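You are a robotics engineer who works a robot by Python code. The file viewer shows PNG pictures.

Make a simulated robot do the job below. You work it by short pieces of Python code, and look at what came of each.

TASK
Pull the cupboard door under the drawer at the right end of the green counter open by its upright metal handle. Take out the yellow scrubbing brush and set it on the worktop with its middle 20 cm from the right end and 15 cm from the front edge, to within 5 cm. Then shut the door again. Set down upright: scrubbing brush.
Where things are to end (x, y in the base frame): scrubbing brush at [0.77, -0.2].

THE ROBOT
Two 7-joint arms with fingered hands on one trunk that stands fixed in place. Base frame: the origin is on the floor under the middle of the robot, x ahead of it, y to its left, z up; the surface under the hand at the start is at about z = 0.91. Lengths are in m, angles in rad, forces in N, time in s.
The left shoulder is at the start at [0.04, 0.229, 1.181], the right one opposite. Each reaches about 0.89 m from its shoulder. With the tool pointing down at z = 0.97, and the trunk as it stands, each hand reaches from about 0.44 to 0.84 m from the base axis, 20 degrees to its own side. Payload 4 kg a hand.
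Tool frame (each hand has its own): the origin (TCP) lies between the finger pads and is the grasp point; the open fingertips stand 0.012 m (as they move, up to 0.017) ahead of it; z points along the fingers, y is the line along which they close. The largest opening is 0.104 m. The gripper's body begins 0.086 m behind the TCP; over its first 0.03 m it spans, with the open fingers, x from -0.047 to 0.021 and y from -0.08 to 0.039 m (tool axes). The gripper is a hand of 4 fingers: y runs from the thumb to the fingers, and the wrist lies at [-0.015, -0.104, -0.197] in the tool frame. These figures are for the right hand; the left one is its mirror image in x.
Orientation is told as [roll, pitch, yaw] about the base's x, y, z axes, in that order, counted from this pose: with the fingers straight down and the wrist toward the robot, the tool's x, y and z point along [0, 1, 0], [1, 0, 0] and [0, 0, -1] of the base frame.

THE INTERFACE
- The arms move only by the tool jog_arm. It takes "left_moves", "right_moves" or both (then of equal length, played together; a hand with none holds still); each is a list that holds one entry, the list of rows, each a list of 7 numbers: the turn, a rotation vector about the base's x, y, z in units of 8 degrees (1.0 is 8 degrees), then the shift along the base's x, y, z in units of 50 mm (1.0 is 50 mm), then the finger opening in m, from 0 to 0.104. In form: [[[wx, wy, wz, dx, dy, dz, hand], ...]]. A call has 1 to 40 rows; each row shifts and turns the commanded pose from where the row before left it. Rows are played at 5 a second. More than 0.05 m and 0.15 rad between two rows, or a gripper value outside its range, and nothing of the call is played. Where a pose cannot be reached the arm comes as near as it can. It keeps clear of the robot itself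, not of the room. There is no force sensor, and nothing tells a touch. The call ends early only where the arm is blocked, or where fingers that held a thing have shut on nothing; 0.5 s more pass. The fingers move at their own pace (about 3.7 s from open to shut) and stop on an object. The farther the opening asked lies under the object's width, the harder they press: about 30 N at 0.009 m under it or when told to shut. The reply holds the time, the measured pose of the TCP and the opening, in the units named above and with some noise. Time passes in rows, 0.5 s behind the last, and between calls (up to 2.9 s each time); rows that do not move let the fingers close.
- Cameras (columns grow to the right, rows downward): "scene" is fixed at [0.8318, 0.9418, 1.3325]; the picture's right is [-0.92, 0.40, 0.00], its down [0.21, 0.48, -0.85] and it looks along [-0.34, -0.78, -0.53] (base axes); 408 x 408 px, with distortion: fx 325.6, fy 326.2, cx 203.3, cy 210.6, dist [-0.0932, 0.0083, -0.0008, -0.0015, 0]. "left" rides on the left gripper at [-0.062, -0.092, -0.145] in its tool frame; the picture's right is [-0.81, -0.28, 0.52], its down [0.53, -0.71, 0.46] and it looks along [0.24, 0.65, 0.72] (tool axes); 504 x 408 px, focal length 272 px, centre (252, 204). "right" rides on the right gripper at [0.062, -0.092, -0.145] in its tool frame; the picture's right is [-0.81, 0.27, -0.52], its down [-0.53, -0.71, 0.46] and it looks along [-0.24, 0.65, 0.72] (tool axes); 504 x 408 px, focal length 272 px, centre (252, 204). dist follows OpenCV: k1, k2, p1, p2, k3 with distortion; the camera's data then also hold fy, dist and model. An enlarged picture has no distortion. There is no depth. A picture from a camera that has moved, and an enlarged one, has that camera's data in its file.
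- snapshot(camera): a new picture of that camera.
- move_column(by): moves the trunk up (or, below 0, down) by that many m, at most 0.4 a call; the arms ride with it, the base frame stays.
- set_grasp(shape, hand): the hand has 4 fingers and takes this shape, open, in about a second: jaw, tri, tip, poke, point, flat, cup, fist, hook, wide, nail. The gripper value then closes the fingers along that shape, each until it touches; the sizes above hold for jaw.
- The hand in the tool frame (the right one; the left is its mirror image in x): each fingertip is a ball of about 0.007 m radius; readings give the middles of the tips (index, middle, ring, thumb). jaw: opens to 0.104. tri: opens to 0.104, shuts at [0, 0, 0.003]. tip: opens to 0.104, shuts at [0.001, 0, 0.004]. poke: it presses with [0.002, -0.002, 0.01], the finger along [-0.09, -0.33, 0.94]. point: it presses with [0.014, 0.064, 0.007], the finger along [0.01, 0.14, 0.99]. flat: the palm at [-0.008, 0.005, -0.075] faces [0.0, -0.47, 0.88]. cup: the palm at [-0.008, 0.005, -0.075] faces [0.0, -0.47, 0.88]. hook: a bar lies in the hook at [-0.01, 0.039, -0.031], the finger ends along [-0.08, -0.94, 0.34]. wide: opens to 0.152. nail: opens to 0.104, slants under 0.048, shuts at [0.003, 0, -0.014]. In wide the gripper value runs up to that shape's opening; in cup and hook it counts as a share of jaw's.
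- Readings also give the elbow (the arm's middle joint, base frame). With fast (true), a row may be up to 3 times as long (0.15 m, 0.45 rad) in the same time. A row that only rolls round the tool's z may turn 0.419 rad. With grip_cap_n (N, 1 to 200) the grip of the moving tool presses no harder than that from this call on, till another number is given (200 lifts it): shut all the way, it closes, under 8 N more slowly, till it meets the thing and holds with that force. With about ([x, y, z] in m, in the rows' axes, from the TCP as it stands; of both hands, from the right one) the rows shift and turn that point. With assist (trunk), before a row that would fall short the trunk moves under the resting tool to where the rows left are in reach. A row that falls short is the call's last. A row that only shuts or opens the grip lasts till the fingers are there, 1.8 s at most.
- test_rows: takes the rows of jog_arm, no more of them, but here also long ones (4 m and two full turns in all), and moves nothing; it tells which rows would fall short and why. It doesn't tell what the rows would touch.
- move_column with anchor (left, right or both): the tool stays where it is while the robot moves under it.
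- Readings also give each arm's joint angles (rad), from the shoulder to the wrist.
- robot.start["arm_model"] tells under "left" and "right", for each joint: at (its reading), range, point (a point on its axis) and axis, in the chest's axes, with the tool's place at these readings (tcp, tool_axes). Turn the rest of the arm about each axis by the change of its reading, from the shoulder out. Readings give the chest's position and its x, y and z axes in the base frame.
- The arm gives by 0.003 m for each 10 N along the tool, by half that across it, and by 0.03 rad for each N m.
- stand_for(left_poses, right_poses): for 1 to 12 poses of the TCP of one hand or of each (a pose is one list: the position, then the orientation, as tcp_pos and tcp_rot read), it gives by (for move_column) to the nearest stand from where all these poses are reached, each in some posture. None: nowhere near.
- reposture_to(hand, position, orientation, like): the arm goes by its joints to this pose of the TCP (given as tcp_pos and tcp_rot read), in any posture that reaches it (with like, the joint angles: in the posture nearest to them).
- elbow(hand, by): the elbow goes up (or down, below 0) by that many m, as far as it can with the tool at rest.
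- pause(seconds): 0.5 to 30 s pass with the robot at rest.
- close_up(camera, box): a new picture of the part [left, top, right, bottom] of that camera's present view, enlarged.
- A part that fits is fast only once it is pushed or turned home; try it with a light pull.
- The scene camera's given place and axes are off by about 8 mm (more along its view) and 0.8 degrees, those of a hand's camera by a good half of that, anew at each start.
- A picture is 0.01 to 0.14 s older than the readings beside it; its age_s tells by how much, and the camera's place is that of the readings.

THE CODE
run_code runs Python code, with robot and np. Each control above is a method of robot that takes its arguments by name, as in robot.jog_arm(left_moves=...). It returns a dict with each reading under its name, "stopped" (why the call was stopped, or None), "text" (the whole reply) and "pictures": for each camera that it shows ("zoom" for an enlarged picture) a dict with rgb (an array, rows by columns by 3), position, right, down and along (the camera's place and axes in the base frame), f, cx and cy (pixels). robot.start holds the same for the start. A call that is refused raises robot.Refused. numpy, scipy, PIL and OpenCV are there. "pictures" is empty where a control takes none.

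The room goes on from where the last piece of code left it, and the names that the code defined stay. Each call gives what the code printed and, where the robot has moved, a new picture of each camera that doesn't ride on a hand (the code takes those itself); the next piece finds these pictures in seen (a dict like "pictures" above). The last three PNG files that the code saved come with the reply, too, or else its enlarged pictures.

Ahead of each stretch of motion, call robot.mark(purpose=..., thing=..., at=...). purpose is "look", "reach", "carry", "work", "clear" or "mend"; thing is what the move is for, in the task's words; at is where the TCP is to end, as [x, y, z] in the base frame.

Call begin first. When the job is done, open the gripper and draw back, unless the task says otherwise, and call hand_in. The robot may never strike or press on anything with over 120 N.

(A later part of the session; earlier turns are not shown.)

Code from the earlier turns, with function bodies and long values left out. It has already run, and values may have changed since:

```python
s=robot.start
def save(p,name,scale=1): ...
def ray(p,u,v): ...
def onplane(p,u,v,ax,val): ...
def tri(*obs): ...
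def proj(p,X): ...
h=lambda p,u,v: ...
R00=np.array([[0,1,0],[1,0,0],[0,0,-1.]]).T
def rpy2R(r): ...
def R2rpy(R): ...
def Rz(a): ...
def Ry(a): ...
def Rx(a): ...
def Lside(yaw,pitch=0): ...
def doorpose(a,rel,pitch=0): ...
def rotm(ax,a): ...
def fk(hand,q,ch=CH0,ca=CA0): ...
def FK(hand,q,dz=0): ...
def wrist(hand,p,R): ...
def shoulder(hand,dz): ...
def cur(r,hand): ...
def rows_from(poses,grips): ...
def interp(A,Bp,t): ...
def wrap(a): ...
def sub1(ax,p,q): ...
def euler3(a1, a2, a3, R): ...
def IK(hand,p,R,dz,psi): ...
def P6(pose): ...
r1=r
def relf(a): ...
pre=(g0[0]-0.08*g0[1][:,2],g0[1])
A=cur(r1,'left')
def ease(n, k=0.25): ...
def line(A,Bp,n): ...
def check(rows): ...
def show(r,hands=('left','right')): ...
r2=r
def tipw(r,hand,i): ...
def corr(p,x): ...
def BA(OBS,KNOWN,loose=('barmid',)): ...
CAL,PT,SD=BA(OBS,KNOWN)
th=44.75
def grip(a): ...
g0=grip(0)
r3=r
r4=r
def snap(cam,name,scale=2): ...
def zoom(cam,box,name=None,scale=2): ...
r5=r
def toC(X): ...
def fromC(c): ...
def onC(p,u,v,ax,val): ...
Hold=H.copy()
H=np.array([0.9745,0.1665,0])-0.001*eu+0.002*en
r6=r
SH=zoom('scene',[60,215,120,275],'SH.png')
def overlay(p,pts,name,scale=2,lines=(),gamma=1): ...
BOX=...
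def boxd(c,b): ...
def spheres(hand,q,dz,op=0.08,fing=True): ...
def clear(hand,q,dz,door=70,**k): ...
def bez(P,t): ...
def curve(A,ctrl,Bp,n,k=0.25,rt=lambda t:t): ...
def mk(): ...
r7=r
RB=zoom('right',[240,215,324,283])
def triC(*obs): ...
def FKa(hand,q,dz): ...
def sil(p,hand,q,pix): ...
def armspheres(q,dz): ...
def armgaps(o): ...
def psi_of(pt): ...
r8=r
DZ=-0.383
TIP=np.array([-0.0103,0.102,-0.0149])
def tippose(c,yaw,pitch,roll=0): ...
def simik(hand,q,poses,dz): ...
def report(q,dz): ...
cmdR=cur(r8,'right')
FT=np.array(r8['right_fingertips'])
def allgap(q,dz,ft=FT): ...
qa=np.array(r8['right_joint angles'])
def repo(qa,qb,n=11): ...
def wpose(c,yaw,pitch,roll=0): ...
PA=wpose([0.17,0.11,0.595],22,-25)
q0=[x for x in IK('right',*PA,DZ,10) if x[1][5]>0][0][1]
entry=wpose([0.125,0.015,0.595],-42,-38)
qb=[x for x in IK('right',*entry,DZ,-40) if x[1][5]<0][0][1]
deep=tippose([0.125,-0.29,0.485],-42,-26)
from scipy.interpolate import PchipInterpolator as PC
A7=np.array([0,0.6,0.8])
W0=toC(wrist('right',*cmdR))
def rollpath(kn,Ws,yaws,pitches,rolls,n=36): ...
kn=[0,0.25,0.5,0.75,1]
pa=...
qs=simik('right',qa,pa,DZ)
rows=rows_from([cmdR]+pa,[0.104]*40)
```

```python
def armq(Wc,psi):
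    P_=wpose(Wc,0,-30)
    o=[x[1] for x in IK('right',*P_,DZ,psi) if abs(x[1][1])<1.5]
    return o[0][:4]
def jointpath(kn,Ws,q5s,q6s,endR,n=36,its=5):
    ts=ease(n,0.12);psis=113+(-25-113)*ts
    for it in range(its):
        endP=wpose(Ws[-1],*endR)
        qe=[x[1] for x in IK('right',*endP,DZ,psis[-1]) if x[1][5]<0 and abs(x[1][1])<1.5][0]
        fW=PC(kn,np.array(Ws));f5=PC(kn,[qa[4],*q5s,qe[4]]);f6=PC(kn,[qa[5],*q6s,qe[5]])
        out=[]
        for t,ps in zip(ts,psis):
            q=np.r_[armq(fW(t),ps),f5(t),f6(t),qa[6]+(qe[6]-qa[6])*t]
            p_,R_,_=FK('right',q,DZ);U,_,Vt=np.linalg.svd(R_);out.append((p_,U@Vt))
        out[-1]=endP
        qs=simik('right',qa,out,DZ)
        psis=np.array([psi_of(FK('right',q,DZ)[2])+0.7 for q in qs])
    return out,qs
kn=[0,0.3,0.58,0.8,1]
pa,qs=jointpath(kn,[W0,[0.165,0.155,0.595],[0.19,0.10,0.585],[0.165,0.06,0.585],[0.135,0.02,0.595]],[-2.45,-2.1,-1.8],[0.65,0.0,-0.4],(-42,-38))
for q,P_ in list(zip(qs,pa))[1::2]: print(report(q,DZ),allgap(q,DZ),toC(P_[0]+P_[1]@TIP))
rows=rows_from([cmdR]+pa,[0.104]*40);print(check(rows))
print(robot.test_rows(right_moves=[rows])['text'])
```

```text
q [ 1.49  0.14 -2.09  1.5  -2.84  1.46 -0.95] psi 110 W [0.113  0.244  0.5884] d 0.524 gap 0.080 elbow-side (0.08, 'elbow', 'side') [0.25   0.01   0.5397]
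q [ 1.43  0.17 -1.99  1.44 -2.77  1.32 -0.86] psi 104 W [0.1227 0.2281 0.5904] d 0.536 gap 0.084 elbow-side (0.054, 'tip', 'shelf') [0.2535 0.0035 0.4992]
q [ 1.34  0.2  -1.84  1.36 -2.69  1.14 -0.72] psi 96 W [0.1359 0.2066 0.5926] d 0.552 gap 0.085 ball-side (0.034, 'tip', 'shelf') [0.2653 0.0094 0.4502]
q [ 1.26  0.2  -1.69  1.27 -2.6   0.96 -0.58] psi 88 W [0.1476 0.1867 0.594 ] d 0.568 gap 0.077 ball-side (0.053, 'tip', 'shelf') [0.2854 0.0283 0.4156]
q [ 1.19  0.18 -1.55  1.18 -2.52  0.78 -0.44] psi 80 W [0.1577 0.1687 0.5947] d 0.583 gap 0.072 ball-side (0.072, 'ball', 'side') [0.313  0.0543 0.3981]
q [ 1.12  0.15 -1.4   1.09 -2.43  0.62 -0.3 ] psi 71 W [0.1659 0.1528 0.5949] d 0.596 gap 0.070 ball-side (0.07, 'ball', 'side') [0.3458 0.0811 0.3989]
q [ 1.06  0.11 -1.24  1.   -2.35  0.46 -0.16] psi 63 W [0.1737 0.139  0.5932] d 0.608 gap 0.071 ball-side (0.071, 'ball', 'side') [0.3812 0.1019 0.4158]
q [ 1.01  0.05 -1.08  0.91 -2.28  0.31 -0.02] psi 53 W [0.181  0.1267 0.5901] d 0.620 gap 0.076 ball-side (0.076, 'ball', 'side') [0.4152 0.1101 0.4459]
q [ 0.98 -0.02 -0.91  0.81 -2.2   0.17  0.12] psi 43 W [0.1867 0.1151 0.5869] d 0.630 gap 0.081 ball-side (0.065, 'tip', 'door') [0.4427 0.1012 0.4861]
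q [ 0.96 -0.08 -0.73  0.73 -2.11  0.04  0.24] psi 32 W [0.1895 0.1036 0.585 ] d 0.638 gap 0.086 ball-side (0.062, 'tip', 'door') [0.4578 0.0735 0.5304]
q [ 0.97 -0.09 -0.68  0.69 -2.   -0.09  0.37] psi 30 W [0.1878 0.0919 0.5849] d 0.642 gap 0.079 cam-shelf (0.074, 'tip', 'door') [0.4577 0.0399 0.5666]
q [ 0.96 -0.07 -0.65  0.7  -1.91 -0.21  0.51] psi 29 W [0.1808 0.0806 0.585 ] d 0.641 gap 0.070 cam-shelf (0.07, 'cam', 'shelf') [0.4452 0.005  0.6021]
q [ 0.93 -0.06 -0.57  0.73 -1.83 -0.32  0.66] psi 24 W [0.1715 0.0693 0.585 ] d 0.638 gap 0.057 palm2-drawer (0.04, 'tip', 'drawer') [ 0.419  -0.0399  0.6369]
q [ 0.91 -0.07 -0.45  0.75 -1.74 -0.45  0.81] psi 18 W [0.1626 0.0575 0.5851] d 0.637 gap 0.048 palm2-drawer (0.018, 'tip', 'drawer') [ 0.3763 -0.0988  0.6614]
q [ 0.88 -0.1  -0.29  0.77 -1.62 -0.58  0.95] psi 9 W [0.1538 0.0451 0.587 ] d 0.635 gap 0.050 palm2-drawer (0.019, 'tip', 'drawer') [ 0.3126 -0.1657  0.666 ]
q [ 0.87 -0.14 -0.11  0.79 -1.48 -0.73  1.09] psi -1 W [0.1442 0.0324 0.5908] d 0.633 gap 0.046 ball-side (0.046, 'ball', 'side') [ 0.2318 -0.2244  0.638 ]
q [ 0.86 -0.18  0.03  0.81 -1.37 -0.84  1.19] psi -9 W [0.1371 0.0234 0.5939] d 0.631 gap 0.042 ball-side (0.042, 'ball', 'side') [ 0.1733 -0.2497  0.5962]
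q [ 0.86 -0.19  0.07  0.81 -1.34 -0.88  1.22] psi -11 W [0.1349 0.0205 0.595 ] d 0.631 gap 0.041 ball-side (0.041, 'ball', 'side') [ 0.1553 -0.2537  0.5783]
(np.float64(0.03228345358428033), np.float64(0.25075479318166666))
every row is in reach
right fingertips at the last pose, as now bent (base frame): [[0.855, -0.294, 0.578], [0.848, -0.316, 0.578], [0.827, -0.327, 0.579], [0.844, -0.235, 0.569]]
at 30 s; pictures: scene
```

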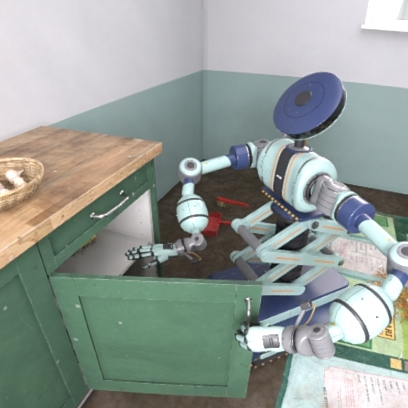

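```python
pa,qs=jointpath(kn,[W0,[0.16,0.165,0.60],[0.19,0.10,0.58],[0.165,0.06,0.57],[0.135,0.02,0.59]],[-2.55,-2.1,-1.7],[0.62,0.0,-0.42],(-42,-38),n=40)
for q,P_ in list(zip(qs,pa))[1::2]: print(report(q,DZ),allgap(q,DZ),toC(P_[0]+P_[1]@TIP))
rows=rows_from([cmdR]+pa,[0.104]*40);print(check(rows))
print(robot.test_rows(right_moves=[rows])['text'])
print(cmdR[0],R2rpy(cmdR[1]))
```

```text
q [ 1.5   0.14 -2.1   1.51 -2.85  1.46 -0.96] psi 111 W [0.1119 0.2458 0.5888] d 0.522 gap 0.080 elbow-side (0.08, 'elbow', 'side') [0.252  0.0127 0.5448]
q [ 1.46  0.17 -2.02  1.47 -2.82  1.35 -0.88] psi 106 W [0.1188 0.2351 0.5918] d 0.530 gap 0.082 elbow-side (0.073, 'tip', 'shelf') [0.2601 0.0104 0.5181]
q [ 1.39  0.19 -1.91  1.41 -2.77  1.17 -0.76] psi 100 W [0.1289 0.219  0.5953] d 0.542 gap 0.087 elbow-side (0.049, 'tip', 'shelf') [0.2747 0.0151 0.4811]
q [ 1.32  0.2  -1.78  1.35 -2.71  1.   -0.63] psi 93 W [0.1387 0.2029 0.5978] d 0.554 gap 0.083 ball-side (0.053, 'tip', 'shelf') [0.2927 0.0284 0.4504]
q [ 1.25  0.2  -1.66  1.28 -2.65  0.84 -0.51] psi 86 W [0.1477 0.1873 0.5992] d 0.566 gap 0.077 ball-side (0.072, 'tip', 'shelf') [0.314  0.0476 0.4297]
q [ 1.18  0.19 -1.53  1.21 -2.58  0.69 -0.38] psi 79 W [0.156  0.1724 0.5998] d 0.578 gap 0.073 ball-side (0.073, 'ball', 'side') [0.3381 0.0694 0.4206]
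q [ 1.12  0.16 -1.4   1.13 -2.51  0.54 -0.25] psi 71 W [0.1637 0.1579 0.5994] d 0.590 gap 0.071 ball-side (0.071, 'ball', 'side') [0.3643 0.0897 0.4234]
q [ 1.06  0.12 -1.26  1.04 -2.43  0.41 -0.12] psi 63 W [0.1718 0.1439 0.5964] d 0.603 gap 0.072 ball-side (0.072, 'ball', 'side') [0.3914 0.1046 0.4347]
q [ 1.02  0.06 -1.11  0.93 -2.34  0.28  0.  ] psi 55 W [0.1796 0.1304 0.5915] d 0.617 gap 0.076 ball-side (0.076, 'ball', 'side') [0.4178 0.1099 0.4547]
q [ 0.99 -0.   -0.95  0.83 -2.24  0.16  0.13] psi 45 W [0.1858 0.1174 0.5861] d 0.629 gap 0.080 ball-side (0.067, 'tip', 'door') [0.4407 0.1018 0.4828]
q [ 0.96 -0.07 -0.77  0.73 -2.15  0.05  0.26] psi 35 W [0.1893 0.1052 0.5814] d 0.639 gap 0.085 ball-side (0.062, 'tip', 'door') [0.4558 0.0777 0.5172]
q [ 0.95 -0.11 -0.61  0.66 -2.04 -0.07  0.37] psi 26 W [0.1887 0.0938 0.578 ] d 0.644 gap 0.072 cam-shelf (0.072, 'tip', 'shelf') [0.4576 0.0401 0.552 ]
q [ 0.94 -0.13 -0.5   0.65 -1.93 -0.18  0.5 ] psi 19 W [0.1833 0.0835 0.5746] d 0.645 gap 0.064 cam-shelf (0.064, 'cam', 'shelf') [ 0.4444 -0.004   0.5818]
q [ 0.91 -0.14 -0.37  0.66 -1.82 -0.28  0.62] psi 12 W [0.1753 0.0736 0.5716] d 0.644 gap 0.064 cam-shelf (0.064, 'cam', 'shelf') [ 0.4165 -0.0552  0.6048]
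q [ 0.89 -0.16 -0.26  0.68 -1.72 -0.39  0.75] psi 6 W [0.1668 0.0634 0.5701] d 0.642 gap 0.067 cam-shelf (0.063, 'tip', 'drawer') [ 0.376  -0.1098  0.6163]
q [ 0.88 -0.18 -0.14  0.7  -1.63 -0.5   0.88] psi -1 W [0.1592 0.0525 0.571 ] d 0.641 gap 0.066 ball-side (0.066, 'ball', 'side') [ 0.3262 -0.1618  0.6165]
q [ 0.87 -0.19 -0.03  0.73 -1.56 -0.62  1.  ] psi -7 W [0.151  0.0413 0.5755] d 0.639 gap 0.059 ball-side (0.059, 'ball', 'side') [ 0.2678 -0.2059  0.6086]
q [ 0.87 -0.21  0.08  0.76 -1.49 -0.73  1.13] psi -12 W [0.1424 0.0302 0.5825] d 0.635 gap 0.051 ball-side (0.051, 'ball', 'side') [ 0.2071 -0.2374  0.5929]
q [ 0.87 -0.22  0.15  0.79 -1.45 -0.81  1.21] psi -16 W [0.1366 0.0228 0.588 ] d 0.633 gap 0.046 ball-side (0.046, 'ball', 'side') [ 0.1678 -0.2507  0.5789]
q [ 0.87 -0.23  0.17  0.79 -1.43 -0.83  1.23] psi -17 W [0.1349 0.0205 0.59  ] d 0.632 gap 0.045 ball-side (0.045, 'ball', 'side') [ 0.1553 -0.2537  0.5733]
(np.float64(0.02415141830860683), np.float64(0.21722435472985668))
every row is in reach
right fingertips at the last pose, as now bent (base frame): [[0.855, -0.294, 0.573], [0.848, -0.316, 0.573], [0.827, -0.326, 0.574], [0.844, -0.234, 0.564]]
[ 0.6574 -0.0279  0.486 ] [-0.001 -0.611 -0.261]
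at 30 s; pictures: scene
```

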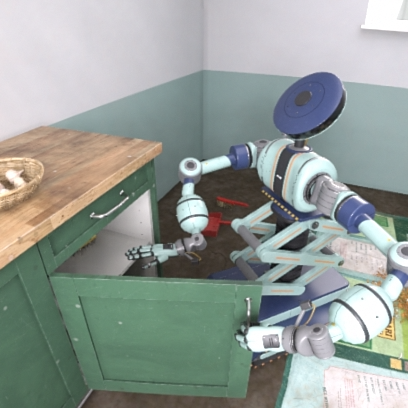

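```python
robot.mark(purpose='reach',thing='yellow scrubbing brush',at=[float(x) for x in pa[-1][0]])
r=robot.jog_arm(right_moves=[rows],fast=True);show(r);r9=r
cmdR=pa[-1];print(cmdR[0],R2rpy(cmdR[1]))
print(report(np.array(r['right_joint angles']),DZ))
R9=snap('right',None);overlay(R9,[],'R9.png',gamma=0.7)
SM=zoom('scene',[60,150,210,300],'SM.png')
```

```text
t 38.7 stopped None
left [0.4919, 0.4326, 0.6009] [-0.961, -0.009, -0.091] 0.0 [1.777, 1.506, -2.073, 1.471, -0.311, 0.897, 2.704] [0.0904, 0.5697, 0.7957] 
    [[-0.0063, 0.0031, 0.0035], [0.0121, 0.0092, 0.0031], [0.0265, 0.0061, -0.0011], [0.0005, -0.0047, 0.0022]]
right [0.8014, -0.2604, 0.4968] [-0.006, -0.661, -0.73] 0.0001 [0.922, 0.052, -0.564, 0.803, -0.798, -1.119, 1.391] [0.3321, -0.2314, 0.6111] 
    [[0.0111, 0.0931, -0.0215], [-0.0108, 0.1057, -0.0192], [-0.0331, 0.0974, -0.0234], [0.0412, 0.0572, -0.0479]]
[0.0117, -0.0022, 0.7987]
[ 0.8022 -0.2609  0.4988] [ 0.     -0.6632 -0.733 ]
q [ 0.92  0.05 -0.56  0.8  -0.8  -1.12  1.39] psi 28 W [0.1349 0.0216 0.5909] d 0.631 gap 0.013 ball-side
at 39 s; pictures: scene, R9.png, SM.png
```

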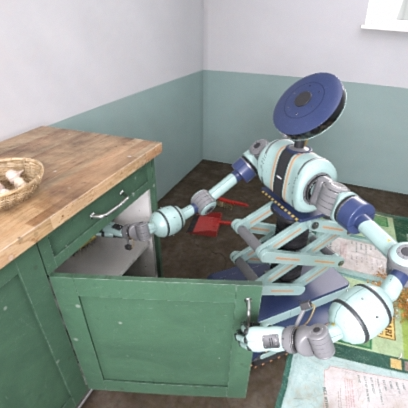

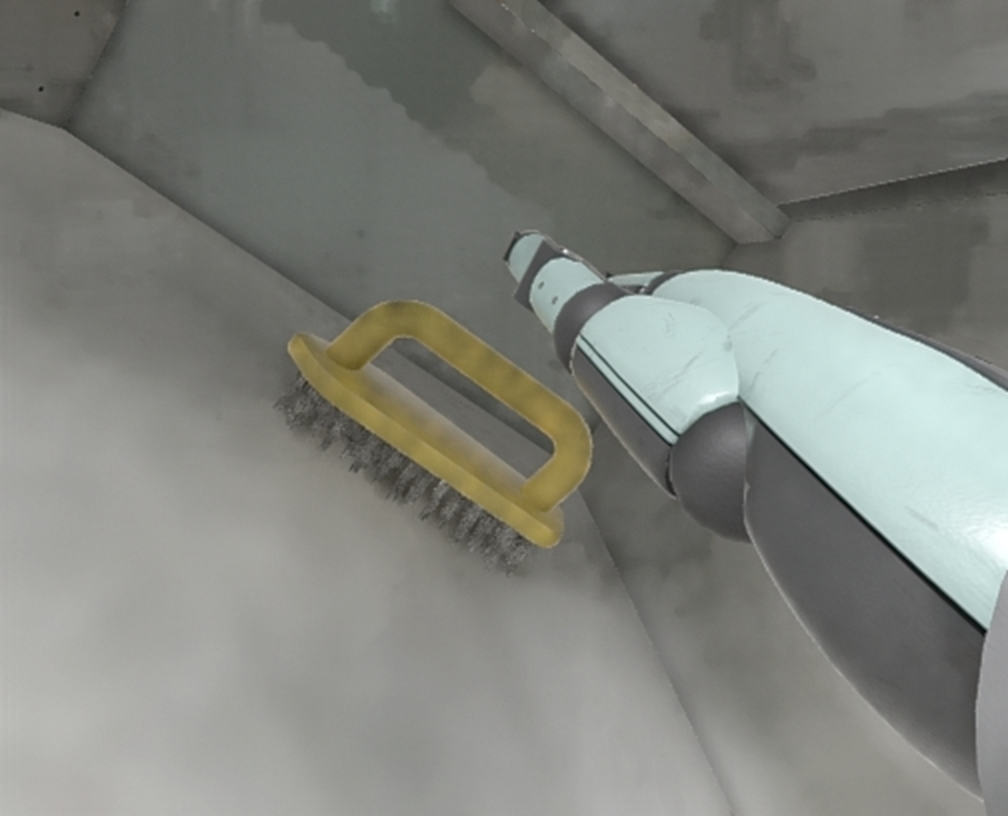

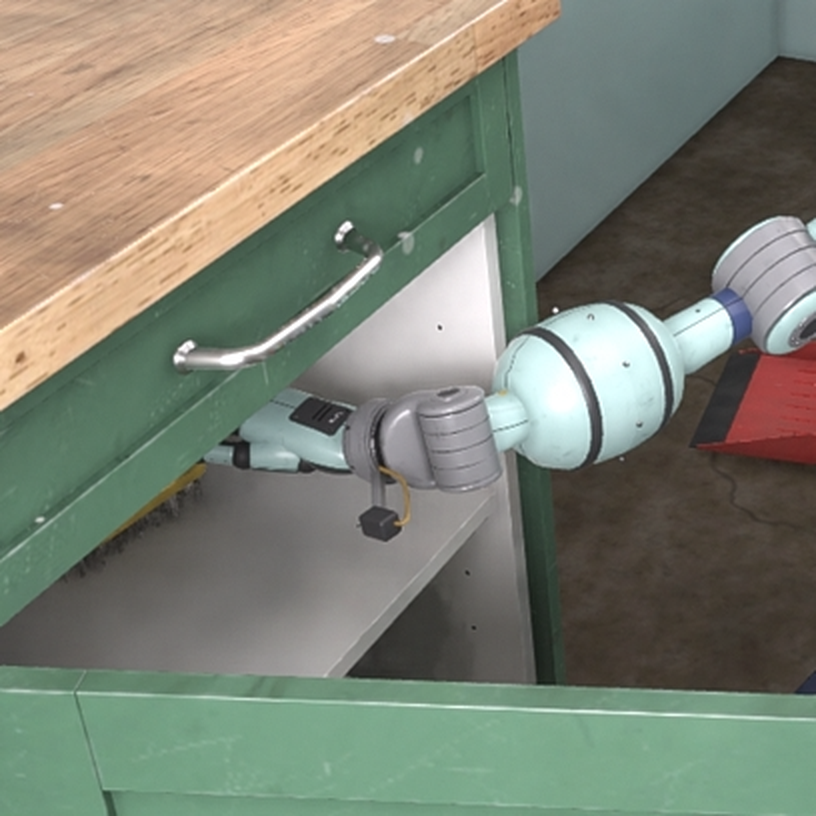

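```python
RC=zoom('right',[120,135,318,295]);overlay(RC,[],'RC.png',gamma=0.6)
print('shelf back left',onC(*h(R9,68,130),2,0.444),'junction',onC(*h(R9,733,814),2,0.444),onC(*h(R9,590,515),2,0.444))
print('left tip',triC(h(R9,301,334),h(RB,441,301)))
print('right tip',triC(h(R9,560,540),h(SH,496,298)))
for uv in ((277,406),(292,428),(355,470),(400,502),(470,551),(512,575),(528,556)): print(uv,onC(*h(R9,*uv),2,0.444))
```

```text
shelf back left [ 0.5793 -0.5763  0.444 ] junction [ 0.0163 -0.1862  0.444 ] [ 0.019  -0.4489  0.444 ]
left tip (array([ 0.2698, -0.3042,  0.4788]), array([ 0.9651, -0.2714,  0.4788]), [0.0003, 0.0003])
right tip (array([ 0.1204, -0.2451,  0.4791]), array([ 0.8173, -0.3346,  0.4791]), [0.0028, 0.0028])
(277, 406) [ 0.2594 -0.2937  0.444 ]
(292, 428) [ 0.2461 -0.2805  0.444 ]
(355, 470) [ 0.2102 -0.277   0.444 ]
(400, 502) [ 0.1837 -0.2724  0.444 ]
(470, 551) [ 0.1422 -0.2661  0.444 ]
(512, 575) [ 0.1167 -0.2675  0.444 ]
(528, 556) [ 0.1029 -0.2994  0.444 ]
at 39 s; pictures: RC.png
```

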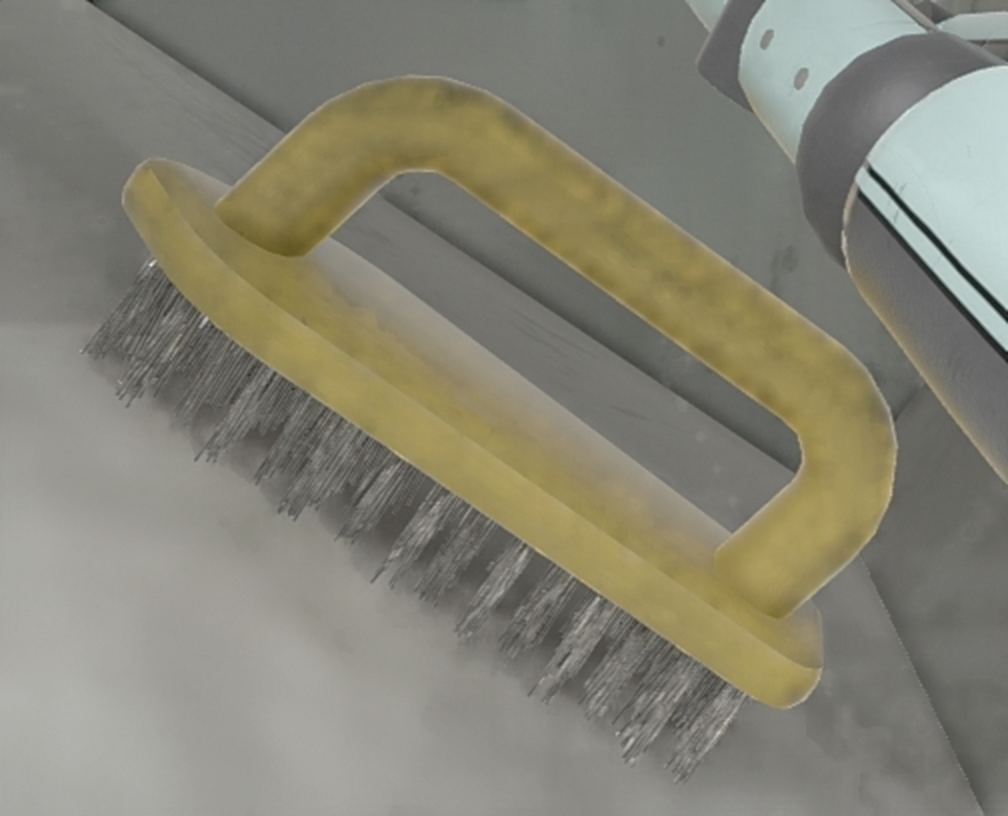

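```python
print('tip',triC(h(RC,150,160),h(RB,441,301)),'foot',triC(h(RC,217,208),h(RB,507,366)))
print(toC(corr(RC,CAL)['position']))
for z in (0.479,):
    print('front edge');
    for uv in ((150,163),(190,232),(270,302),(400,388),(560,495),(700,600),(775,657),(810,668),(822,630)): print(uv,onC(*h(RC,*uv),2,z))
    print('rear');
    for uv in ((225,183),(330,240),(420,298),(580,418),(725,532)): print(uv,onC(*h(RC,*uv),2,z))
    print('feet',onC(*h(RC,262,232),2,z),onC(*h(RC,752,583),2,z))
print('bristles',[onC(*h(RC,*uv),2,0.444) for uv in ((128,407),(205,462),(293,520),(373,582),(470,642),(545,703),(630,765),(680,782))])
print('scene bristles',[onC(*h(SH,*uv),2,0.444) for uv in ((486,380),(425,414),(382,437),(338,467),(286,502),(246,533),(198,561),(152,573))])
for z in (0.468,0.47): print('scene block bottom edge',[onC(*h(SH,*uv),2,z) for uv in ((235,487),(360,398),(470,322),(495,303))])
for z in (0.468,0.47): print('cam block bottom edge',[onC(*h(RC,*uv),2,z) for uv in ((160,265),(260,360),(400,457),(560,565),(700,665),(770,707))])
```

```text
tip (array([ 0.2678, -0.2872,  0.4836]), array([ 0.9518, -0.2608,  0.4836]), [0.0002, 0.0002]) foot (array([ 0.2504, -0.267 ,  0.4884]), array([ 0.9252, -0.2586,  0.4884]), [0.0003, 0.0003])
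[ 0.2175 -0.0247  0.5568]
front edge
(150, 163) [ 0.2704 -0.3027  0.479 ]
(190, 232) [ 0.2536 -0.2784  0.479 ]
(270, 302) [ 0.2344 -0.269   0.479 ]
(400, 388) [ 0.2069 -0.2676  0.479 ]
(560, 495) [ 0.1719 -0.2653  0.479 ]
(700, 600) [ 0.1408 -0.2575  0.479 ]
(775, 657) [ 0.1244 -0.2531  0.479 ]
(810, 668) [ 0.1153 -0.2585  0.479 ]
(822, 630) [ 0.1076 -0.2834  0.479 ]
rear
(225, 183) [ 0.2591 -0.3215  0.479 ]
(330, 240) [ 0.2352 -0.33    0.479 ]
(420, 298) [ 0.2118 -0.3308  0.479 ]
(580, 418) [ 0.1682 -0.3195  0.479 ]
(725, 532) [ 0.1298 -0.3058  0.479 ]
feet [ 0.2457 -0.305   0.479 ] [ 0.1253 -0.2845  0.479 ]
bristles [array([ 0.2461, -0.2778,  0.444 ]), array([ 0.2287, -0.2748,  0.444 ]), array([ 0.2092, -0.2731,  0.444 ]), array([ 0.1906, -0.2681,  0.444 ]), array([ 0.1689, -0.2676,  0.444 ]), array([ 0.1515, -0.2618,  0.444 ]), array([ 0.132 , -0.2579,  0.444 ]), array([ 0.12  , -0.2627,  0.444 ])]
scene bristles [array([ 0.1276, -0.2521,  0.444 ]), array([ 0.1512, -0.2589,  0.444 ]), array([ 0.1671, -0.264 ,  0.444 ]), array([ 0.1859, -0.2667,  0.444 ]), array([ 0.2075, -0.2701,  0.444 ]), array([ 0.2254, -0.2712,  0.444 ]), array([ 0.2428, -0.2757,  0.444 ]), array([ 0.2533, -0.2851,  0.444 ])]
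scene block bottom edge [array([ 0.2299, -0.2659,  0.468 ]), array([ 0.1762, -0.2602,  0.468 ]), array([ 0.1274, -0.2541,  0.468 ]), array([ 0.1152, -0.2533,  0.468 ])]
scene block bottom edge [array([ 0.2317, -0.2638,  0.47  ]), array([ 0.1782, -0.2581,  0.47  ]), array([ 0.1295, -0.252 ,  0.47  ]), array([ 0.1173, -0.2512,  0.47  ])]
cam block bottom edge [array([ 0.2561, -0.2861,  0.468 ]), array([ 0.2304, -0.2713,  0.468 ]), array([ 0.1999, -0.2673,  0.468 ]), array([ 0.1644, -0.264 ,  0.468 ]), array([ 0.1328, -0.2586,  0.468 ]), array([ 0.1164, -0.2594,  0.468 ])]
cam block bottom edge [array([ 0.2552, -0.2803,  0.47  ]), array([ 0.2301, -0.2657,  0.47  ]), array([ 0.2003, -0.2618,  0.47  ]), array([ 0.1656, -0.2586,  0.47  ]), array([ 0.1347, -0.2533,  0.47  ]), array([ 0.1187, -0.2541,  0.47  ])]
at 39 s; pictures: none, as the robot has not moved
```

```python
def onplaneC(p,u,v,P0,nrm):
    o,d=ray(corr(p,CAL),u,v);oc=toC(o);dc=Rz(-th)@d;return oc+dc*((np.array(P0)-oc)@nrm)/(dc@nrm)
nb=np.array([0.165,0.986,0]);P0=[0.126,-0.281,0.48]
for nm,uv in (('bar under',(600,290)),('bar top',(660,212)),('post in',(718,550)),('post out',(790,612)),('post in top',(803,470)),('left post in',(305,255)),('left post out',(218,205)),('bar under r',(770,412)),('bar top r',(835,340))):
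    print(nm,onplaneC(*h(RC,*uv),P0,nb))
Hn=H.copy();H=Hold
arc1=[grip(a) for a in 30*ease(18,0.3)];H=Hn
arc2=[grip(a) for a in 30+40*ease(20,0.25)]
cases=[('left',r1,line(A,pre,15),-0.3,r2),('left',r2,line(pre,g0,6),-0.3,r3),('left',r4,arc1,-0.3,r5),('left',r5,arc2,-0.3,r6),('right',r8,pa,DZ,r9)]
rollpa=pa
for hd,ra,ps,dz,rb in cases:
    print(np.round(simik(hd,ra[hd+'_joint angles'],ps,dz)[-1],2),rb[hd+'_joint angles'])
lp=cur(r7,'left');print(np.round(simik('left',r7['left_joint angles'],line(lp,(lp[0]+[0,0,0.085],lp[1]),8),-0.3)[-1],2),r8['left_joint angles'])
lp=cur(s,'right');print(np.round(simik('right',s['right_joint angles'],line(lp,(lp[0]+[0,0,0.3],lp[1]),20),0)[-1],2),r1['right_joint angles'])
```

```text
bar under [ 0.1847 -0.2908  0.5105]
bar top [ 0.1839 -0.2907  0.5298]
post in [ 0.1359 -0.2827  0.4815]
post out [ 0.117  -0.2795  0.4797]
post in top [ 0.1321 -0.282   0.5049]
left post in [ 0.2358 -0.2994  0.4814]
left post out [ 0.2554 -0.3026  0.4794]
bar under r [ 0.1441 -0.284   0.5105]
bar top r [ 0.1423 -0.2837  0.5296]
[ 0.77  0.15 -1.21  1.97 -0.14 -1.45  2.2 ] [0.871, 0.192, -1.312, 1.979, -0.086, -1.471, 2.314]
[ 0.88  0.03 -1.34  1.63 -0.13 -1.28  2.36] [0.873, 0.038, -1.347, 1.642, -0.145, -1.288, 2.368]
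[ 0.85  1.06 -1.4   2.31  0.15 -0.57  2.16] [0.836, 1.068, -1.403, 2.318, 0.124, -0.579, 2.164]
[ 1.86  1.34 -2.51  1.36  0.13  0.86  2.28] [1.562, 1.401, -2.121, 1.361, -0.035, 0.859, 2.379]
[ 0.87 -0.23  0.17  0.79 -1.43 -0.83  1.23] [0.922, 0.052, -0.564, 0.803, -0.798, -1.119, 1.391]
[ 1.78  1.51 -2.07  1.48 -0.31  0.89  2.71] [1.773, 1.504, -2.075, 1.47, -0.304, 0.894, 2.695]
[ 2.23  0.17 -1.11  0.66 -1.95  1.85 -2.7 ] [2.224, 0.164, -1.107, 0.651, -1.957, 1.841, -2.71]
at 39 s; pictures: none, as the robot has not moved
```

```python
FT=np.array(r9['right_fingertips']);TIP=FT[1]
DZ=-0.384
print(FK('right',r9['right_joint angles'],DZ)[0],r9['right_tcp_pos'])
def sol_(P_,psi): 
    o=[x[1] for x in IK('right',*P_,DZ,psi) if x[1][5]<0 and abs(x[1][1])<1.5];return o[0] if o else None
for psi in (-55,-70):
  for nn in (-0.288,-0.293,-0.298):
    for pitch in (-22,-25):
      for yaw in (-30,-31.5,-33):
        q=sol_(tippose([0.175,nn,0.487],yaw,pitch),psi)
        if q is not None: print(psi,nn,pitch,yaw,report(q,DZ))
```

```text
[ 0.8014 -0.2602  0.4989] [0.8014, -0.2604, 0.4968]
-55 -0.288 -22 -30 q [ 1.05 -0.29  0.92  0.62 -1.5  -0.48  0.71] psi -56 W [ 0.1022 -0.0368  0.5733] d 0.647 gap 0.005 ball-side
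-55 -0.288 -22 -31.5 q [ 1.07 -0.28  0.92  0.57 -1.6  -0.5   0.82] psi -56 W [ 0.1088 -0.035   0.5734] d 0.651 gap 0.008 ball-side
-55 -0.288 -22 -33 q [ 1.09 -0.26  0.92  0.5  -1.7  -0.53  0.94] psi -56 W [ 0.1154 -0.0333  0.5734] d 0.654 gap 0.011 ball-side
-55 -0.288 -25 -30 q [ 1.04 -0.28  0.92  0.6  -1.64 -0.43  0.85] psi -56 W [ 0.1011 -0.0328  0.5595] d 0.649 gap 0.006 ball-side
-55 -0.288 -25 -31.5 q [ 1.06 -0.27  0.92  0.54 -1.74 -0.46  0.97] psi -56 W [ 0.1078 -0.0309  0.5595] d 0.652 gap 0.009 ball-side
-55 -0.288 -25 -33 q [ 1.08 -0.25  0.92  0.47 -1.85 -0.49  1.09] psi -56 W [ 0.1146 -0.0292  0.5595] d 0.656 gap 0.011 ball-side
-55 -0.293 -22 -30 q [ 1.07 -0.26  0.93  0.57 -1.54 -0.47  0.75] psi -56 W [ 0.1022 -0.0418  0.5733] d 0.650 gap 0.001 ball-side
-55 -0.293 -22 -31.5 q [ 1.09 -0.25  0.93  0.52 -1.64 -0.5   0.87] psi -56 W [ 0.1088 -0.04    0.5734] d 0.654 gap 0.004 ball-side
-55 -0.293 -22 -33 q [ 1.11 -0.23  0.93  0.44 -1.75 -0.53  1.  ] psi -56 W [ 0.1154 -0.0383  0.5734] d 0.657 gap 0.005 ball-wall
-55 -0.293 -25 -30 q [ 1.06 -0.26  0.93  0.55 -1.68 -0.43  0.89] psi -56 W [ 0.1011 -0.0378  0.5595] d 0.652 gap 0.001 ball-side
-55 -0.293 -25 -31.5 q [ 1.08 -0.24  0.93  0.48 -1.79 -0.46  1.02] psi -56 W [ 0.1078 -0.0359  0.5595] d 0.655 gap 0.004 ball-side
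-55 -0.293 -25 -33 q [ 1.1  -0.22  0.93  0.4  -1.91 -0.5   1.16] psi -56 W [ 0.1146 -0.0342  0.5595] d 0.659 gap 0.006 ball-side
-55 -0.298 -22 -30 q [ 1.09 -0.24  0.93  0.52 -1.58 -0.47  0.8 ] psi -56 W [ 0.1022 -0.0468  0.5734] d 0.653 gap -0.004 ball-side
-55 -0.298 -22 -31.5 q [ 1.11 -0.22  0.93  0.45 -1.69 -0.5   0.93] psi -56 W [ 0.1088 -0.045   0.5734] d 0.657 gap -0.002 ball-wall
-55 -0.298 -22 -33 q [ 1.14 -0.19  0.94  0.35 -1.82 -0.54  1.08] psi -56 W [ 0.1154 -0.0433  0.5734] d 0.661 gap -0.002 ball-wall
-55 -0.298 -25 -30 q [ 1.08 -0.23  0.93  0.49 -1.74 -0.43  0.95] psi -56 W [ 0.1011 -0.0428  0.5595] d 0.655 gap -0.004 ball-side
-55 -0.298 -25 -31.5 q [ 1.1  -0.21  0.93  0.41 -1.86 -0.46  1.09] psi -56 W [ 0.1078 -0.0409  0.5595] d 0.659 gap -0.002 ball-side
-55 -0.298 -25 -33 q [ 1.14 -0.16  0.94  0.27 -2.01 -0.52  1.28] psi -56 W [ 0.1146 -0.0392  0.5596] d 0.662 gap -0.003 ball-wall
-70 -0.288 -22 -30 q [ 1.12 -0.32  1.19  0.62 -1.76 -0.4   0.72] psi -71 W [ 0.1022 -0.0368  0.5734] d 0.647 gap 0.009 ball-side
-70 -0.288 -22 -31.5 q [ 1.13 -0.31  1.19  0.57 -1.88 -0.42  0.85] psi -71 W [ 0.1088 -0.035   0.5734] d 0.651 gap 0.012 ball-side
-70 -0.288 -22 -33 q [ 1.15 -0.29  1.19  0.5  -1.98 -0.46  0.98] psi -71 W [ 0.1154 -0.0333  0.5734] d 0.654 gap 0.014 ball-wall
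-70 -0.288 -25 -30 q [ 1.11 -0.32  1.19  0.6  -1.93 -0.35  0.89] psi -71 W [ 0.1011 -0.0328  0.5595] d 0.649 gap 0.010 ball-side
-70 -0.288 -25 -31.5 q [ 1.12 -0.3   1.19  0.54 -2.05 -0.39  1.03] psi -71 W [ 0.1078 -0.0309  0.5596] d 0.652 gap 0.012 ball-side
-70 -0.288 -25 -33 q [ 1.13 -0.28  1.19  0.47 -2.15 -0.43  1.15] psi -71 W [ 0.1146 -0.0292  0.5596] d 0.656 gap 0.014 ball-side
-70 -0.293 -22 -30 q [ 1.14 -0.3   1.2   0.57 -1.81 -0.4   0.77] psi -71 W [ 0.1022 -0.0418  0.5734] d 0.650 gap 0.005 ball-side
-70 -0.293 -22 -31.5 q [ 1.15 -0.28  1.2   0.52 -1.92 -0.43  0.9 ] psi -71 W [ 0.1088 -0.04    0.5734] d 0.654 gap 0.007 ball-wall
-70 -0.293 -22 -33 q [ 1.16 -0.26  1.2   0.44 -2.04 -0.47  1.04] psi -71 W [ 0.1154 -0.0383  0.5734] d 0.657 gap 0.008 ball-wall
-70 -0.293 -25 -30 q [ 1.12 -0.29  1.2   0.55 -1.98 -0.35  0.94] psi -71 W [ 0.1011 -0.0378  0.5596] d 0.652 gap 0.005 ball-side
-70 -0.293 -25 -31.5 q [ 1.13 -0.27  1.19  0.48 -2.1  -0.4   1.08] psi -71 W [ 0.1078 -0.0359  0.5596] d 0.655 gap 0.007 ball-side
-70 -0.293 -25 -33 q [ 1.15 -0.24  1.2   0.4  -2.21 -0.45  1.22] psi -71 W [ 0.1146 -0.0342  0.5596] d 0.659 gap 0.008 ball-wall
-70 -0.298 -22 -30 q [ 1.15 -0.27  1.2   0.52 -1.86 -0.4   0.82] psi -71 W [ 0.1022 -0.0468  0.5734] d 0.653 gap -0.001 ball-wall
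-70 -0.298 -22 -31.5 q [ 1.16 -0.25  1.2   0.45 -1.98 -0.44  0.96] psi -71 W [ 0.1088 -0.0449  0.5734] d 0.657 gap 0.000 ball-wall
-70 -0.298 -22 -33 q [ 1.18 -0.21  1.2   0.35 -2.11 -0.49  1.11] psi -71 W [ 0.1155 -0.0433  0.5734] d 0.661 gap -0.000 ball-wall
-70 -0.298 -25 -30 q [ 1.13 -0.26  1.2   0.49 -2.04 -0.36  1.01] psi -71 W [ 0.1011 -0.0428  0.5596] d 0.655 gap -0.001 ball-side
-70 -0.298 -25 -31.5 q [ 1.15 -0.23  1.2   0.41 -2.16 -0.41  1.15] psi -71 W [ 0.1078 -0.0409  0.5596] d 0.659 gap 0.001 ball-wall
-70 -0.298 -25 -33 q [ 1.17 -0.18  1.2   0.27 -2.31 -0.49  1.32] psi -71 W [ 0.1146 -0.0392  0.5596] d 0.662 gap -0.002 ball-wall
at 39 s; pictures: none, as the robot has not moved
```

```python
bu=np.array([0.986,-0.165,0]);BP=np.array([0.1263,-0.281,0.0])
def segd(X,a,b):
    t=np.clip((X-a)@(b-a)/((b-a)@(b-a)),0,1);return np.linalg.norm(X-a-t*(b-a))
def brushgap(p,R):
    best=(9,)
    fd=R@np.array([0,0.88,0.47]);Z=lambda z:np.array([0,0,z])
    for i,t in enumerate(FT):
      for back,rad in ((0,0.0075),(0.01,0.0075),(0.02,0.01),(0.04,0.011)):
        c=toC(p+R@t-back*fd)
        ds={'bar':segd(c,BP+Z(0.52),BP+0.121*bu+Z(0.52))-0.0095,'post':segd(c,BP+Z(0.48),BP+Z(0.52))-0.0095,
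            'lpost':segd(c,BP+0.121*bu+Z(0.48),BP+0.121*bu+Z(0.52))-0.0095,
            'block':boxd(np.array([(c-BP)@bu,(c-BP)@nb,c[2]]),([-0.02,-0.028,0.444],[0.145,0.03,0.48]))}
        for k,d in ds.items():
            if d-rad<best[0]: best=(round(float(d-rad),4),i,back,k)
    return best
qa=np.array(r9['right_joint angles'])
for c,yaw,pitch,psi in (([0.178,-0.255,0.503],-27.5,-24,-60),([0.178,-0.262,0.50],-29,-24,-62),([0.178,-0.25,0.505],-26,-24,-62)):
    preP=tippose(c,yaw,pitch);qb=sol_(preP,psi);print(report(qb,DZ))
    for t in np.linspace(0,1,11):
        q=qa+(qb-qa)*t;p_,R_,pt=FK('right',q,DZ);print(round(t,1),toC(p_+R_@TIP),allgap(q,DZ,FT),brushgap(p_,R_))
    deep=tippose([0.176,-0.289,0.485],-30,-22)
    print(report(simik('right',qb,line(preP,deep,6),DZ)[-1],DZ))
print(robot.stand_for(right_poses=[P6(preP)])['text'])
```

```text
q [ 0.98 -0.45  0.96  0.92 -1.28 -0.43  0.36] psi -61 W [ 0.0934 -0.0045  0.5802] d 0.619 gap 0.024 wrist-wall
0.0 [ 0.1549 -0.2529  0.5792] (0.013, 'ball', 'side') (0.0505, 1, 0, 'bar')
0.1 [ 0.1696 -0.2572  0.5954] (0.016, 'ball', 'side') (0.0637, 2, 0, 'bar')
0.2 [ 0.1795 -0.2625  0.6083] (0.018, 'ball', 'side') (0.0739, 2, 0, 'bar')
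0.3 [ 0.1852 -0.2681  0.6167] (0.007, 'wrist', 'drawer') (0.0802, 2, 0, 'bar')
0.4 [ 0.1875 -0.2737  0.6196] (0.001, 'wrist', 'drawer') (0.0818, 2, 0, 'bar')
0.5 [ 0.1871 -0.2783  0.6163] (0.001, 'wrist', 'drawer') (0.0778, 2, 0, 'bar')
0.6 [ 0.1852 -0.2812  0.6064] (0.007, 'wrist', 'drawer') (0.0677, 2, 0, 'bar')
0.7 [ 0.1826 -0.2813  0.5898] (0.018, 'ball', 'side') (0.0515, 2, 0, 'bar')
0.8 [ 0.18   -0.2777  0.5666] (0.021, 'ball', 'side') (0.0297, 2, 0, 'bar')
0.9 [ 0.1784 -0.2692  0.5374] (0.027, 'ball', 'side') (0.0084, 2, 0, 'bar')
1.0 [ 0.1781 -0.255   0.503 ] (0.024, 'wrist', 'wall') (0.0158, 1, 0, 'block')
q [ 1.03 -0.25  0.78  0.59 -1.4  -0.52  0.75] psi -47 W [ 0.103  -0.0378  0.5714] d 0.649 gap 0.001 ball-side
q [ 1.02 -0.42  1.01  0.84 -1.44 -0.42  0.51] psi -63 W [ 0.1    -0.0093  0.5772] d 0.628 gap 0.033 wrist-wall
0.0 [ 0.1549 -0.2529  0.5792] (0.013, 'ball', 'side') (0.0505, 1, 0, 'bar')
0.1 [ 0.1653 -0.2608  0.5984] (0.014, 'ball', 'side') (0.0647, 2, 0, 'bar')
0.2 [ 0.1711 -0.2693  0.6129] (0.014, 'ball', 'side') (0.0759, 2, 0, 'bar')
0.3 [ 0.1734 -0.2776  0.6216] (0.007, 'wrist', 'drawer') (0.0821, 2, 0.02, 'bar')
0.4 [ 0.1732 -0.285   0.6238] (0.002, 'wrist', 'drawer') (0.0824, 2, 0.02, 'bar')
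0.5 [ 0.1717 -0.2908  0.6191] (0.003, 'wrist', 'drawer') (0.0769, 2, 0.02, 'bar')
0.6 [ 0.1699 -0.294   0.6074] (0.01, 'wrist', 'drawer') (0.0655, 2, 0.02, 'bar')
0.7 [ 0.1689 -0.2937  0.589 ] (0.012, 'ball', 'side') (0.0483, 2, 0.02, 'bar')
0.8 [ 0.1695 -0.2889  0.5644] (0.016, 'ball', 'side') (0.0262, 2, 0, 'bar')
0.9 [ 0.1724 -0.2786  0.5343] (0.022, 'ball', 'side') (-0.0001, 2, 0, 'bar')
1.0 [ 0.1781 -0.262   0.5   ] (0.033, 'wrist', 'wall') (0.0125, 1, 0, 'block')
q [ 1.05 -0.27  0.89  0.59 -1.5  -0.49  0.74] psi -54 W [ 0.103  -0.0378  0.5714] d 0.649 gap 0.003 ball-side
q [ 0.98 -0.47  0.99  0.97 -1.17 -0.42  0.21] psi -63 W [ 0.0869 -0.0018  0.5821] d 0.612 gap 0.017 wrist-wall
0.0 [ 0.1549 -0.2529  0.5792] (0.013, 'ball', 'side') (0.0505, 1, 0, 'bar')
0.1 [ 0.1728 -0.2556  0.5952] (0.018, 'ball', 'side') (0.0644, 2, 0, 'bar')
0.2 [ 0.1854 -0.2594  0.6086] (0.016, 'wrist', 'drawer') (0.0755, 2, 0, 'bar')
0.3 [ 0.1931 -0.2639  0.6181] (0.002, 'wrist', 'drawer') (0.083, 2, 0, 'bar')
0.4 [ 0.1966 -0.2687  0.6223] (-0.005, 'wrist', 'drawer') (0.0856, 2, 0, 'bar')
0.5 [ 0.1966 -0.273   0.6203] (-0.005, 'wrist', 'drawer') (0.0826, 2, 0, 'bar')
0.6 [ 0.1942 -0.2759  0.6113] (0.002, 'wrist', 'drawer') (0.0733, 2, 0, 'bar')
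0.7 [ 0.1903 -0.2762  0.595 ] (0.015, 'wrist', 'drawer') (0.0574, 2, 0, 'bar')
0.8 [ 0.1858 -0.2728  0.5715] (0.023, 'ball', 'side') (0.0357, 2, 0, 'bar')
0.9 [ 0.1815 -0.2645  0.5412] (0.023, 'wrist', 'wall') (0.0142, 2, 0, 'bar')
1.0 [ 0.1781 -0.25    0.505 ] (0.017, 'wrist', 'wall') (0.0188, 2, 0, 'block')
q [ 1.02 -0.24  0.73  0.59 -1.36 -0.53  0.76] psi -45 W [ 0.103  -0.0378  0.5714] d 0.649 gap 0.000 ball-side
by: 0.0
at 39 s; pictures: scene
```

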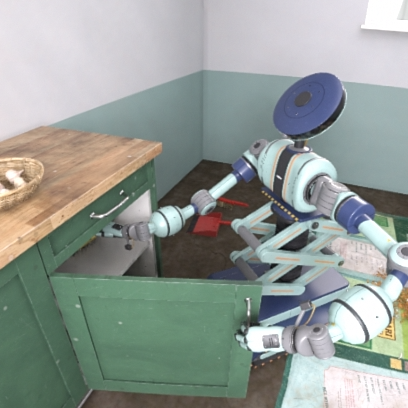

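```python
BOX['drawer']=([-0.003,-0.6,0.715],[2,0.0,0.872])
import itertools,time
t0=time.time();res=[]
for nn,yaw,pitch in itertools.product((-0.24,-0.255),(-28,-31,-34),(-20,-24,-28)):
    preP=tippose([0.18,nn,0.50],yaw,pitch)
    for psi in range(-80,-20,3):
        qb=sol_(preP,psi)
        if qb[1]>-0.385:break
    g1=[];g2=[]
    for t in (0.1,0.2,0.3,0.45,0.6,0.75,0.85,0.92):
        q=qa+(qb-qa)*t;p_,R_,pt=FK('right',q,DZ);g1.append(allgap(q,DZ,FT));g2.append(brushgap(p_,R_))
    out=[]
    for y2,p2 in ((-31,-22),(-31,-25.5)):
        q=simik('right',qb,line(preP,tippose([0.175,-0.288,0.485],y2,p2),4),DZ)[-1]
        p,R,pt,o=armspheres(q,DZ);out.append((round(psi_of(pt)),round(float(armgaps(o).min()),4),round(float(np.linalg.norm(pt[5]-pt[1])),3)))
    print(nn,yaw,pitch,psi,min(g1),min(g2)[0],out)
```

```text
-0.24 -28 -20 -41 (0.019, 'ball', 'side') 0.0268 [(-35, -0.0008, 0.65), (-32, -0.0011, 0.652)]
-0.24 -28 -24 -41 (0.019, 'ball', 'side') 0.0271 [(-37, -0.0002, 0.65), (-34, -0.0005, 0.652)]
-0.24 -28 -28 -41 (0.019, 'ball', 'side') 0.0267 [(-38, 0.0005, 0.65), (-35, 0.0002, 0.652)]
-0.24 -31 -20 -41 (0.019, 'ball', 'side') 0.0259 [(-35, -0.0007, 0.65), (-32, -0.001, 0.652)]
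-0.24 -31 -24 -41 (0.019, 'ball', 'side') 0.0261 [(-37, 0.0, 0.65), (-34, -0.0003, 0.652)]
-0.24 -31 -28 -41 (0.018, 'ball', 'side') 0.0252 [(-40, 0.0012, 0.65), (-37, 0.0007, 0.652)]
-0.24 -34 -20 -41 (0.018, 'ball', 'side') 0.0229 [(-37, -0.0002, 0.65), (-33, -0.0007, 0.652)]
-0.24 -34 -24 -41 (0.018, 'ball', 'side') 0.023 [(-39, 0.0008, 0.65), (-35, 0.0002, 0.652)]
-0.24 -34 -28 -44 (0.017, 'ball', 'side') 0.0217 [(-46, 0.0036, 0.65), (-42, 0.0028, 0.652)]
-0.255 -28 -20 -47 (0.016, 'ball', 'side') 0.0095 [(-41, 0.0017, 0.65), (-38, 0.0012, 0.652)]
-0.255 -28 -24 -47 (0.016, 'ball', 'side') 0.0097 [(-43, 0.0023, 0.65), (-39, 0.0018, 0.652)]
-0.255 -28 -28 -47 (0.016, 'ball', 'side') 0.0091 [(-45, 0.0032, 0.65), (-42, 0.0026, 0.652)]
-0.255 -31 -20 -47 (0.016, 'ball', 'side') 0.0089 [(-42, 0.002, 0.65), (-39, 0.0014, 0.652)]
-0.255 -31 -24 -47 (0.016, 'ball', 'side') 0.009 [(-44, 0.0028, 0.65), (-41, 0.0022, 0.652)]
-0.255 -31 -28 -50 (0.015, 'ball', 'side') 0.0071 [(-51, 0.0053, 0.65), (-47, 0.0044, 0.652)]
-0.255 -34 -20 -50 (0.014, 'ball', 'side') 0.0058 [(-47, 0.0038, 0.65), (-43, 0.0031, 0.652)]
-0.255 -34 -24 -50 (0.014, 'ball', 'side') 0.0056 [(-50, 0.005, 0.65), (-46, 0.0041, 0.652)]
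-0.255 -34 -28 -53 (0.013, 'ball', 'side') 0.0037 [(-59, 0.0078, 0.65), (-54, 0.0067, 0.652)]
at 39 s; pictures: none, as the robot has not moved
```

```python
preP=tippose([0.18,-0.243,0.50],-33.5,-27.5);qb=sol_(preP,-44);print(report(qb,DZ))
for t in np.linspace(0,1,11):
    q=qa+(qb-qa)*t;p_,R_,pt=FK('right',q,DZ);print(round(t,1),toC(p_+R_@TIP),allgap(q,DZ,FT),brushgap(p_,R_))
robot.mark(purpose='reach',thing='yellow scrubbing brush',at=[float(x) for x in preP[0]])
try:
    r=robot.reposture_to(hand='right',position=[float(x) for x in preP[0]],orientation=[float(x) for x in R2rpy(preP[1])],like=[float(x) for x in qb])
    show(r,['right']);r10=r;cmdR=preP
    q=np.array(r['right_joint angles']);print(report(q,DZ),preP[0]);print([toC(tipw(r,'right',i)) for i in range(4)])
    R10=snap('right',None);overlay(R10,[tipw(r,'right',i) for i in range(4)],'R10.png',gamma=0.7)
except robot.Refused as e: print('refused',e)
```

```text
q [ 0.9  -0.37  0.65  0.79 -1.53 -0.56  0.93] psi -45 W [0.1212 0.0191 0.5609] d 0.633 gap 0.029 palm2-shelf
0.0 [ 0.1549 -0.2529  0.5792] (0.013, 'ball', 'side') (0.0505, 1, 0, 'bar')
0.1 [ 0.1632 -0.2554  0.5901] (0.017, 'ball', 'side') (0.0592, 2, 0, 'bar')
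0.2 [ 0.1686 -0.2584  0.5973] (0.02, 'ball', 'side') (0.0645, 2, 0, 'bar')
0.3 [ 0.1719 -0.2613  0.6006] (0.024, 'ball', 'side') (0.0663, 2, 0, 'bar')
0.4 [ 0.1736 -0.264   0.5995] (0.027, 'ball', 'side') (0.0643, 2, 0, 'bar')
0.5 [ 0.1742 -0.2657  0.5938] (0.029, 'ball', 'side') (0.0584, 2, 0, 'bar')
0.6 [ 0.1744 -0.2661  0.5835] (0.032, 'ball', 'side') (0.0489, 2, 0, 'bar')
0.7 [ 0.1746 -0.2646  0.5687] (0.035, 'ball', 'side') (0.0364, 2, 0, 'bar')
0.8 [ 0.1755 -0.2607  0.5496] (0.04, 'ball', 'side') (0.0239, 1, 0, 'bar')
0.9 [ 0.1772 -0.2536  0.5265] (0.046, 'ball', 'side') (0.019, 1, 0, 'bar')
1.0 [ 0.1801 -0.243   0.4999] (0.029, 'palm2', 'shelf') (0.0183, 1, 0, 'block')
t 40.2 stopped None
right [0.7933, -0.2352, 0.4344] [-0.002, -0.475, -0.582] 0.0001 [0.867, 0.049, -0.508, 0.796, -0.618, -0.977, 1.237] [0.3198, -0.2316, 0.5951] 
    [[0.0111, 0.0931, -0.0215], [-0.0108, 0.1057, -0.0192], [-0.0331, 0.0974, -0.0234], [0.0412, 0.0572, -0.0479]]
[0.0116, -0.0022, 0.7987]
q [ 0.87  0.05 -0.51  0.8  -0.62 -0.98  1.24] psi 25 W [0.1217 0.0202 0.5614] d 0.632 gap 0.010 ball-side [ 0.7934 -0.2353  0.4342]
[array([ 0.1992, -0.2266,  0.4961]), array([ 0.1803, -0.2431,  0.4998]), array([ 0.1566, -0.2386,  0.4998]), array([ 0.2197, -0.1774,  0.5031])]
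at 40 s; pictures: scene, R10.png
```

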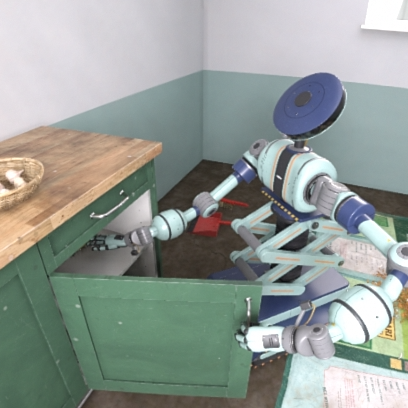

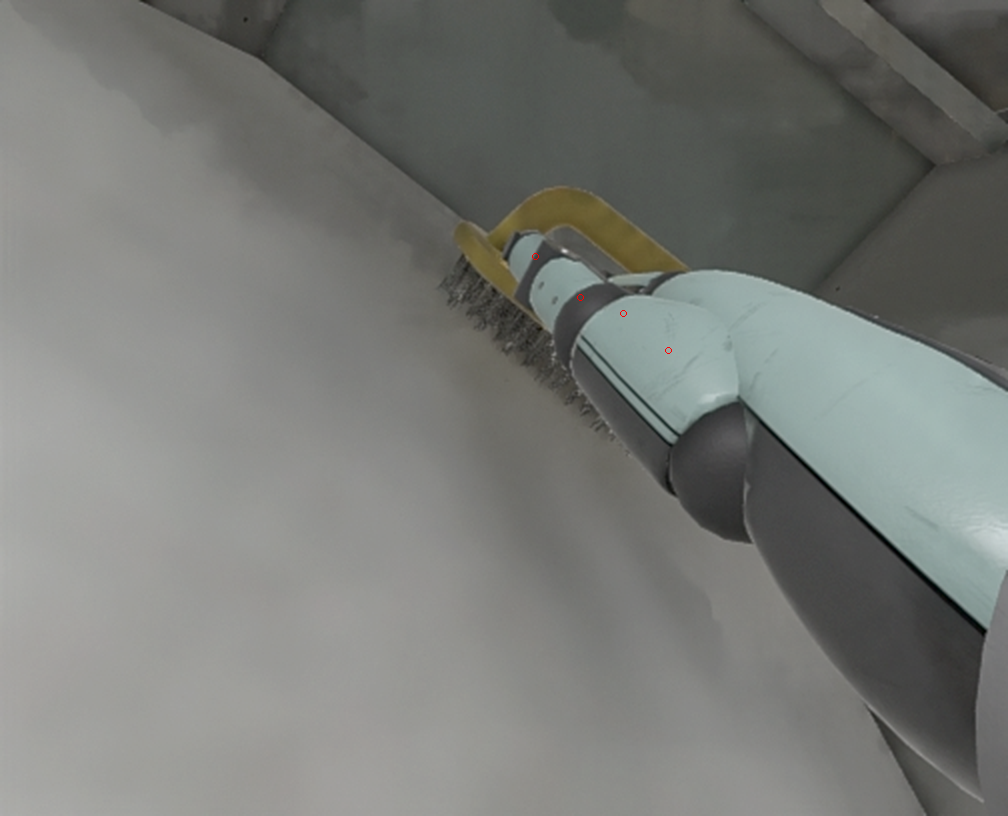

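```python
print(r10['text'])
SN=zoom('scene',[170,120,370,320]);pts=FK('right',r10['right_joint angles'],DZ)[2];overlay(SN,list(pts),'SN.png',scale=3)
print(pts)
SO=zoom('scene',[90,170,230,310],'SO.png')
L10=snap('left','L10.png')
```

```text
time: 40.2
left_tcp_pos: [0.491, 0.4329, 0.6016]
left_tcp_rot: [-0.962, -0.01, -0.091]
left_gripper_width: 0.0
left_shape: jaw
left_fingertips: [[-0.0063, 0.0031, 0.0035], [0.0121, 0.0092, 0.0031], [0.0283, 0.0054, -0.0014], [0.0005, -0.0047, 0.0022]]
left_joint angles: [1.777, 1.504, -2.073, 1.47, -0.307, 0.897, 2.702]
left_elbow: [0.0904, 0.5697, 0.7957]
right_tcp_pos: [0.7933, -0.2352, 0.4344]
right_tcp_rot: [-0.002, -0.475, -0.582]
right_gripper_width: 0.0001
right_shape: flat
right_fingertips: [[0.0111, 0.0931, -0.0215], [-0.0108, 0.1057, -0.0192], [-0.0331, 0.0974, -0.0234], [0.0412, 0.0572, -0.0479]]
right_joint angles: [0.867, 0.049, -0.508, 0.796, -0.618, -0.977, 1.237]
right_elbow: [0.3198, -0.2316, 0.5951]
trunk travel left (down, up): [-0.002, 0.505]
chest position: [0.0116, -0.0022, 0.7987]
chest axes: [[0.9999, 0.0001, -0.0152], [0.0, 1.0, 0.0041], [0.0152, -0.0041, 0.9999]]
[[ 0.051  -0.1608  0.7963]
 [ 0.051  -0.2318  0.796 ]
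 [ 0.1288 -0.2365  0.7281]
 [ 0.3282 -0.2329  0.5891]
 [ 0.4278 -0.2125  0.5612]
 [ 0.6316 -0.1454  0.5614]
 [ 0.673  -0.1725  0.5375]]
at 40 s; pictures: SN.png, SO.png, L10.png
```

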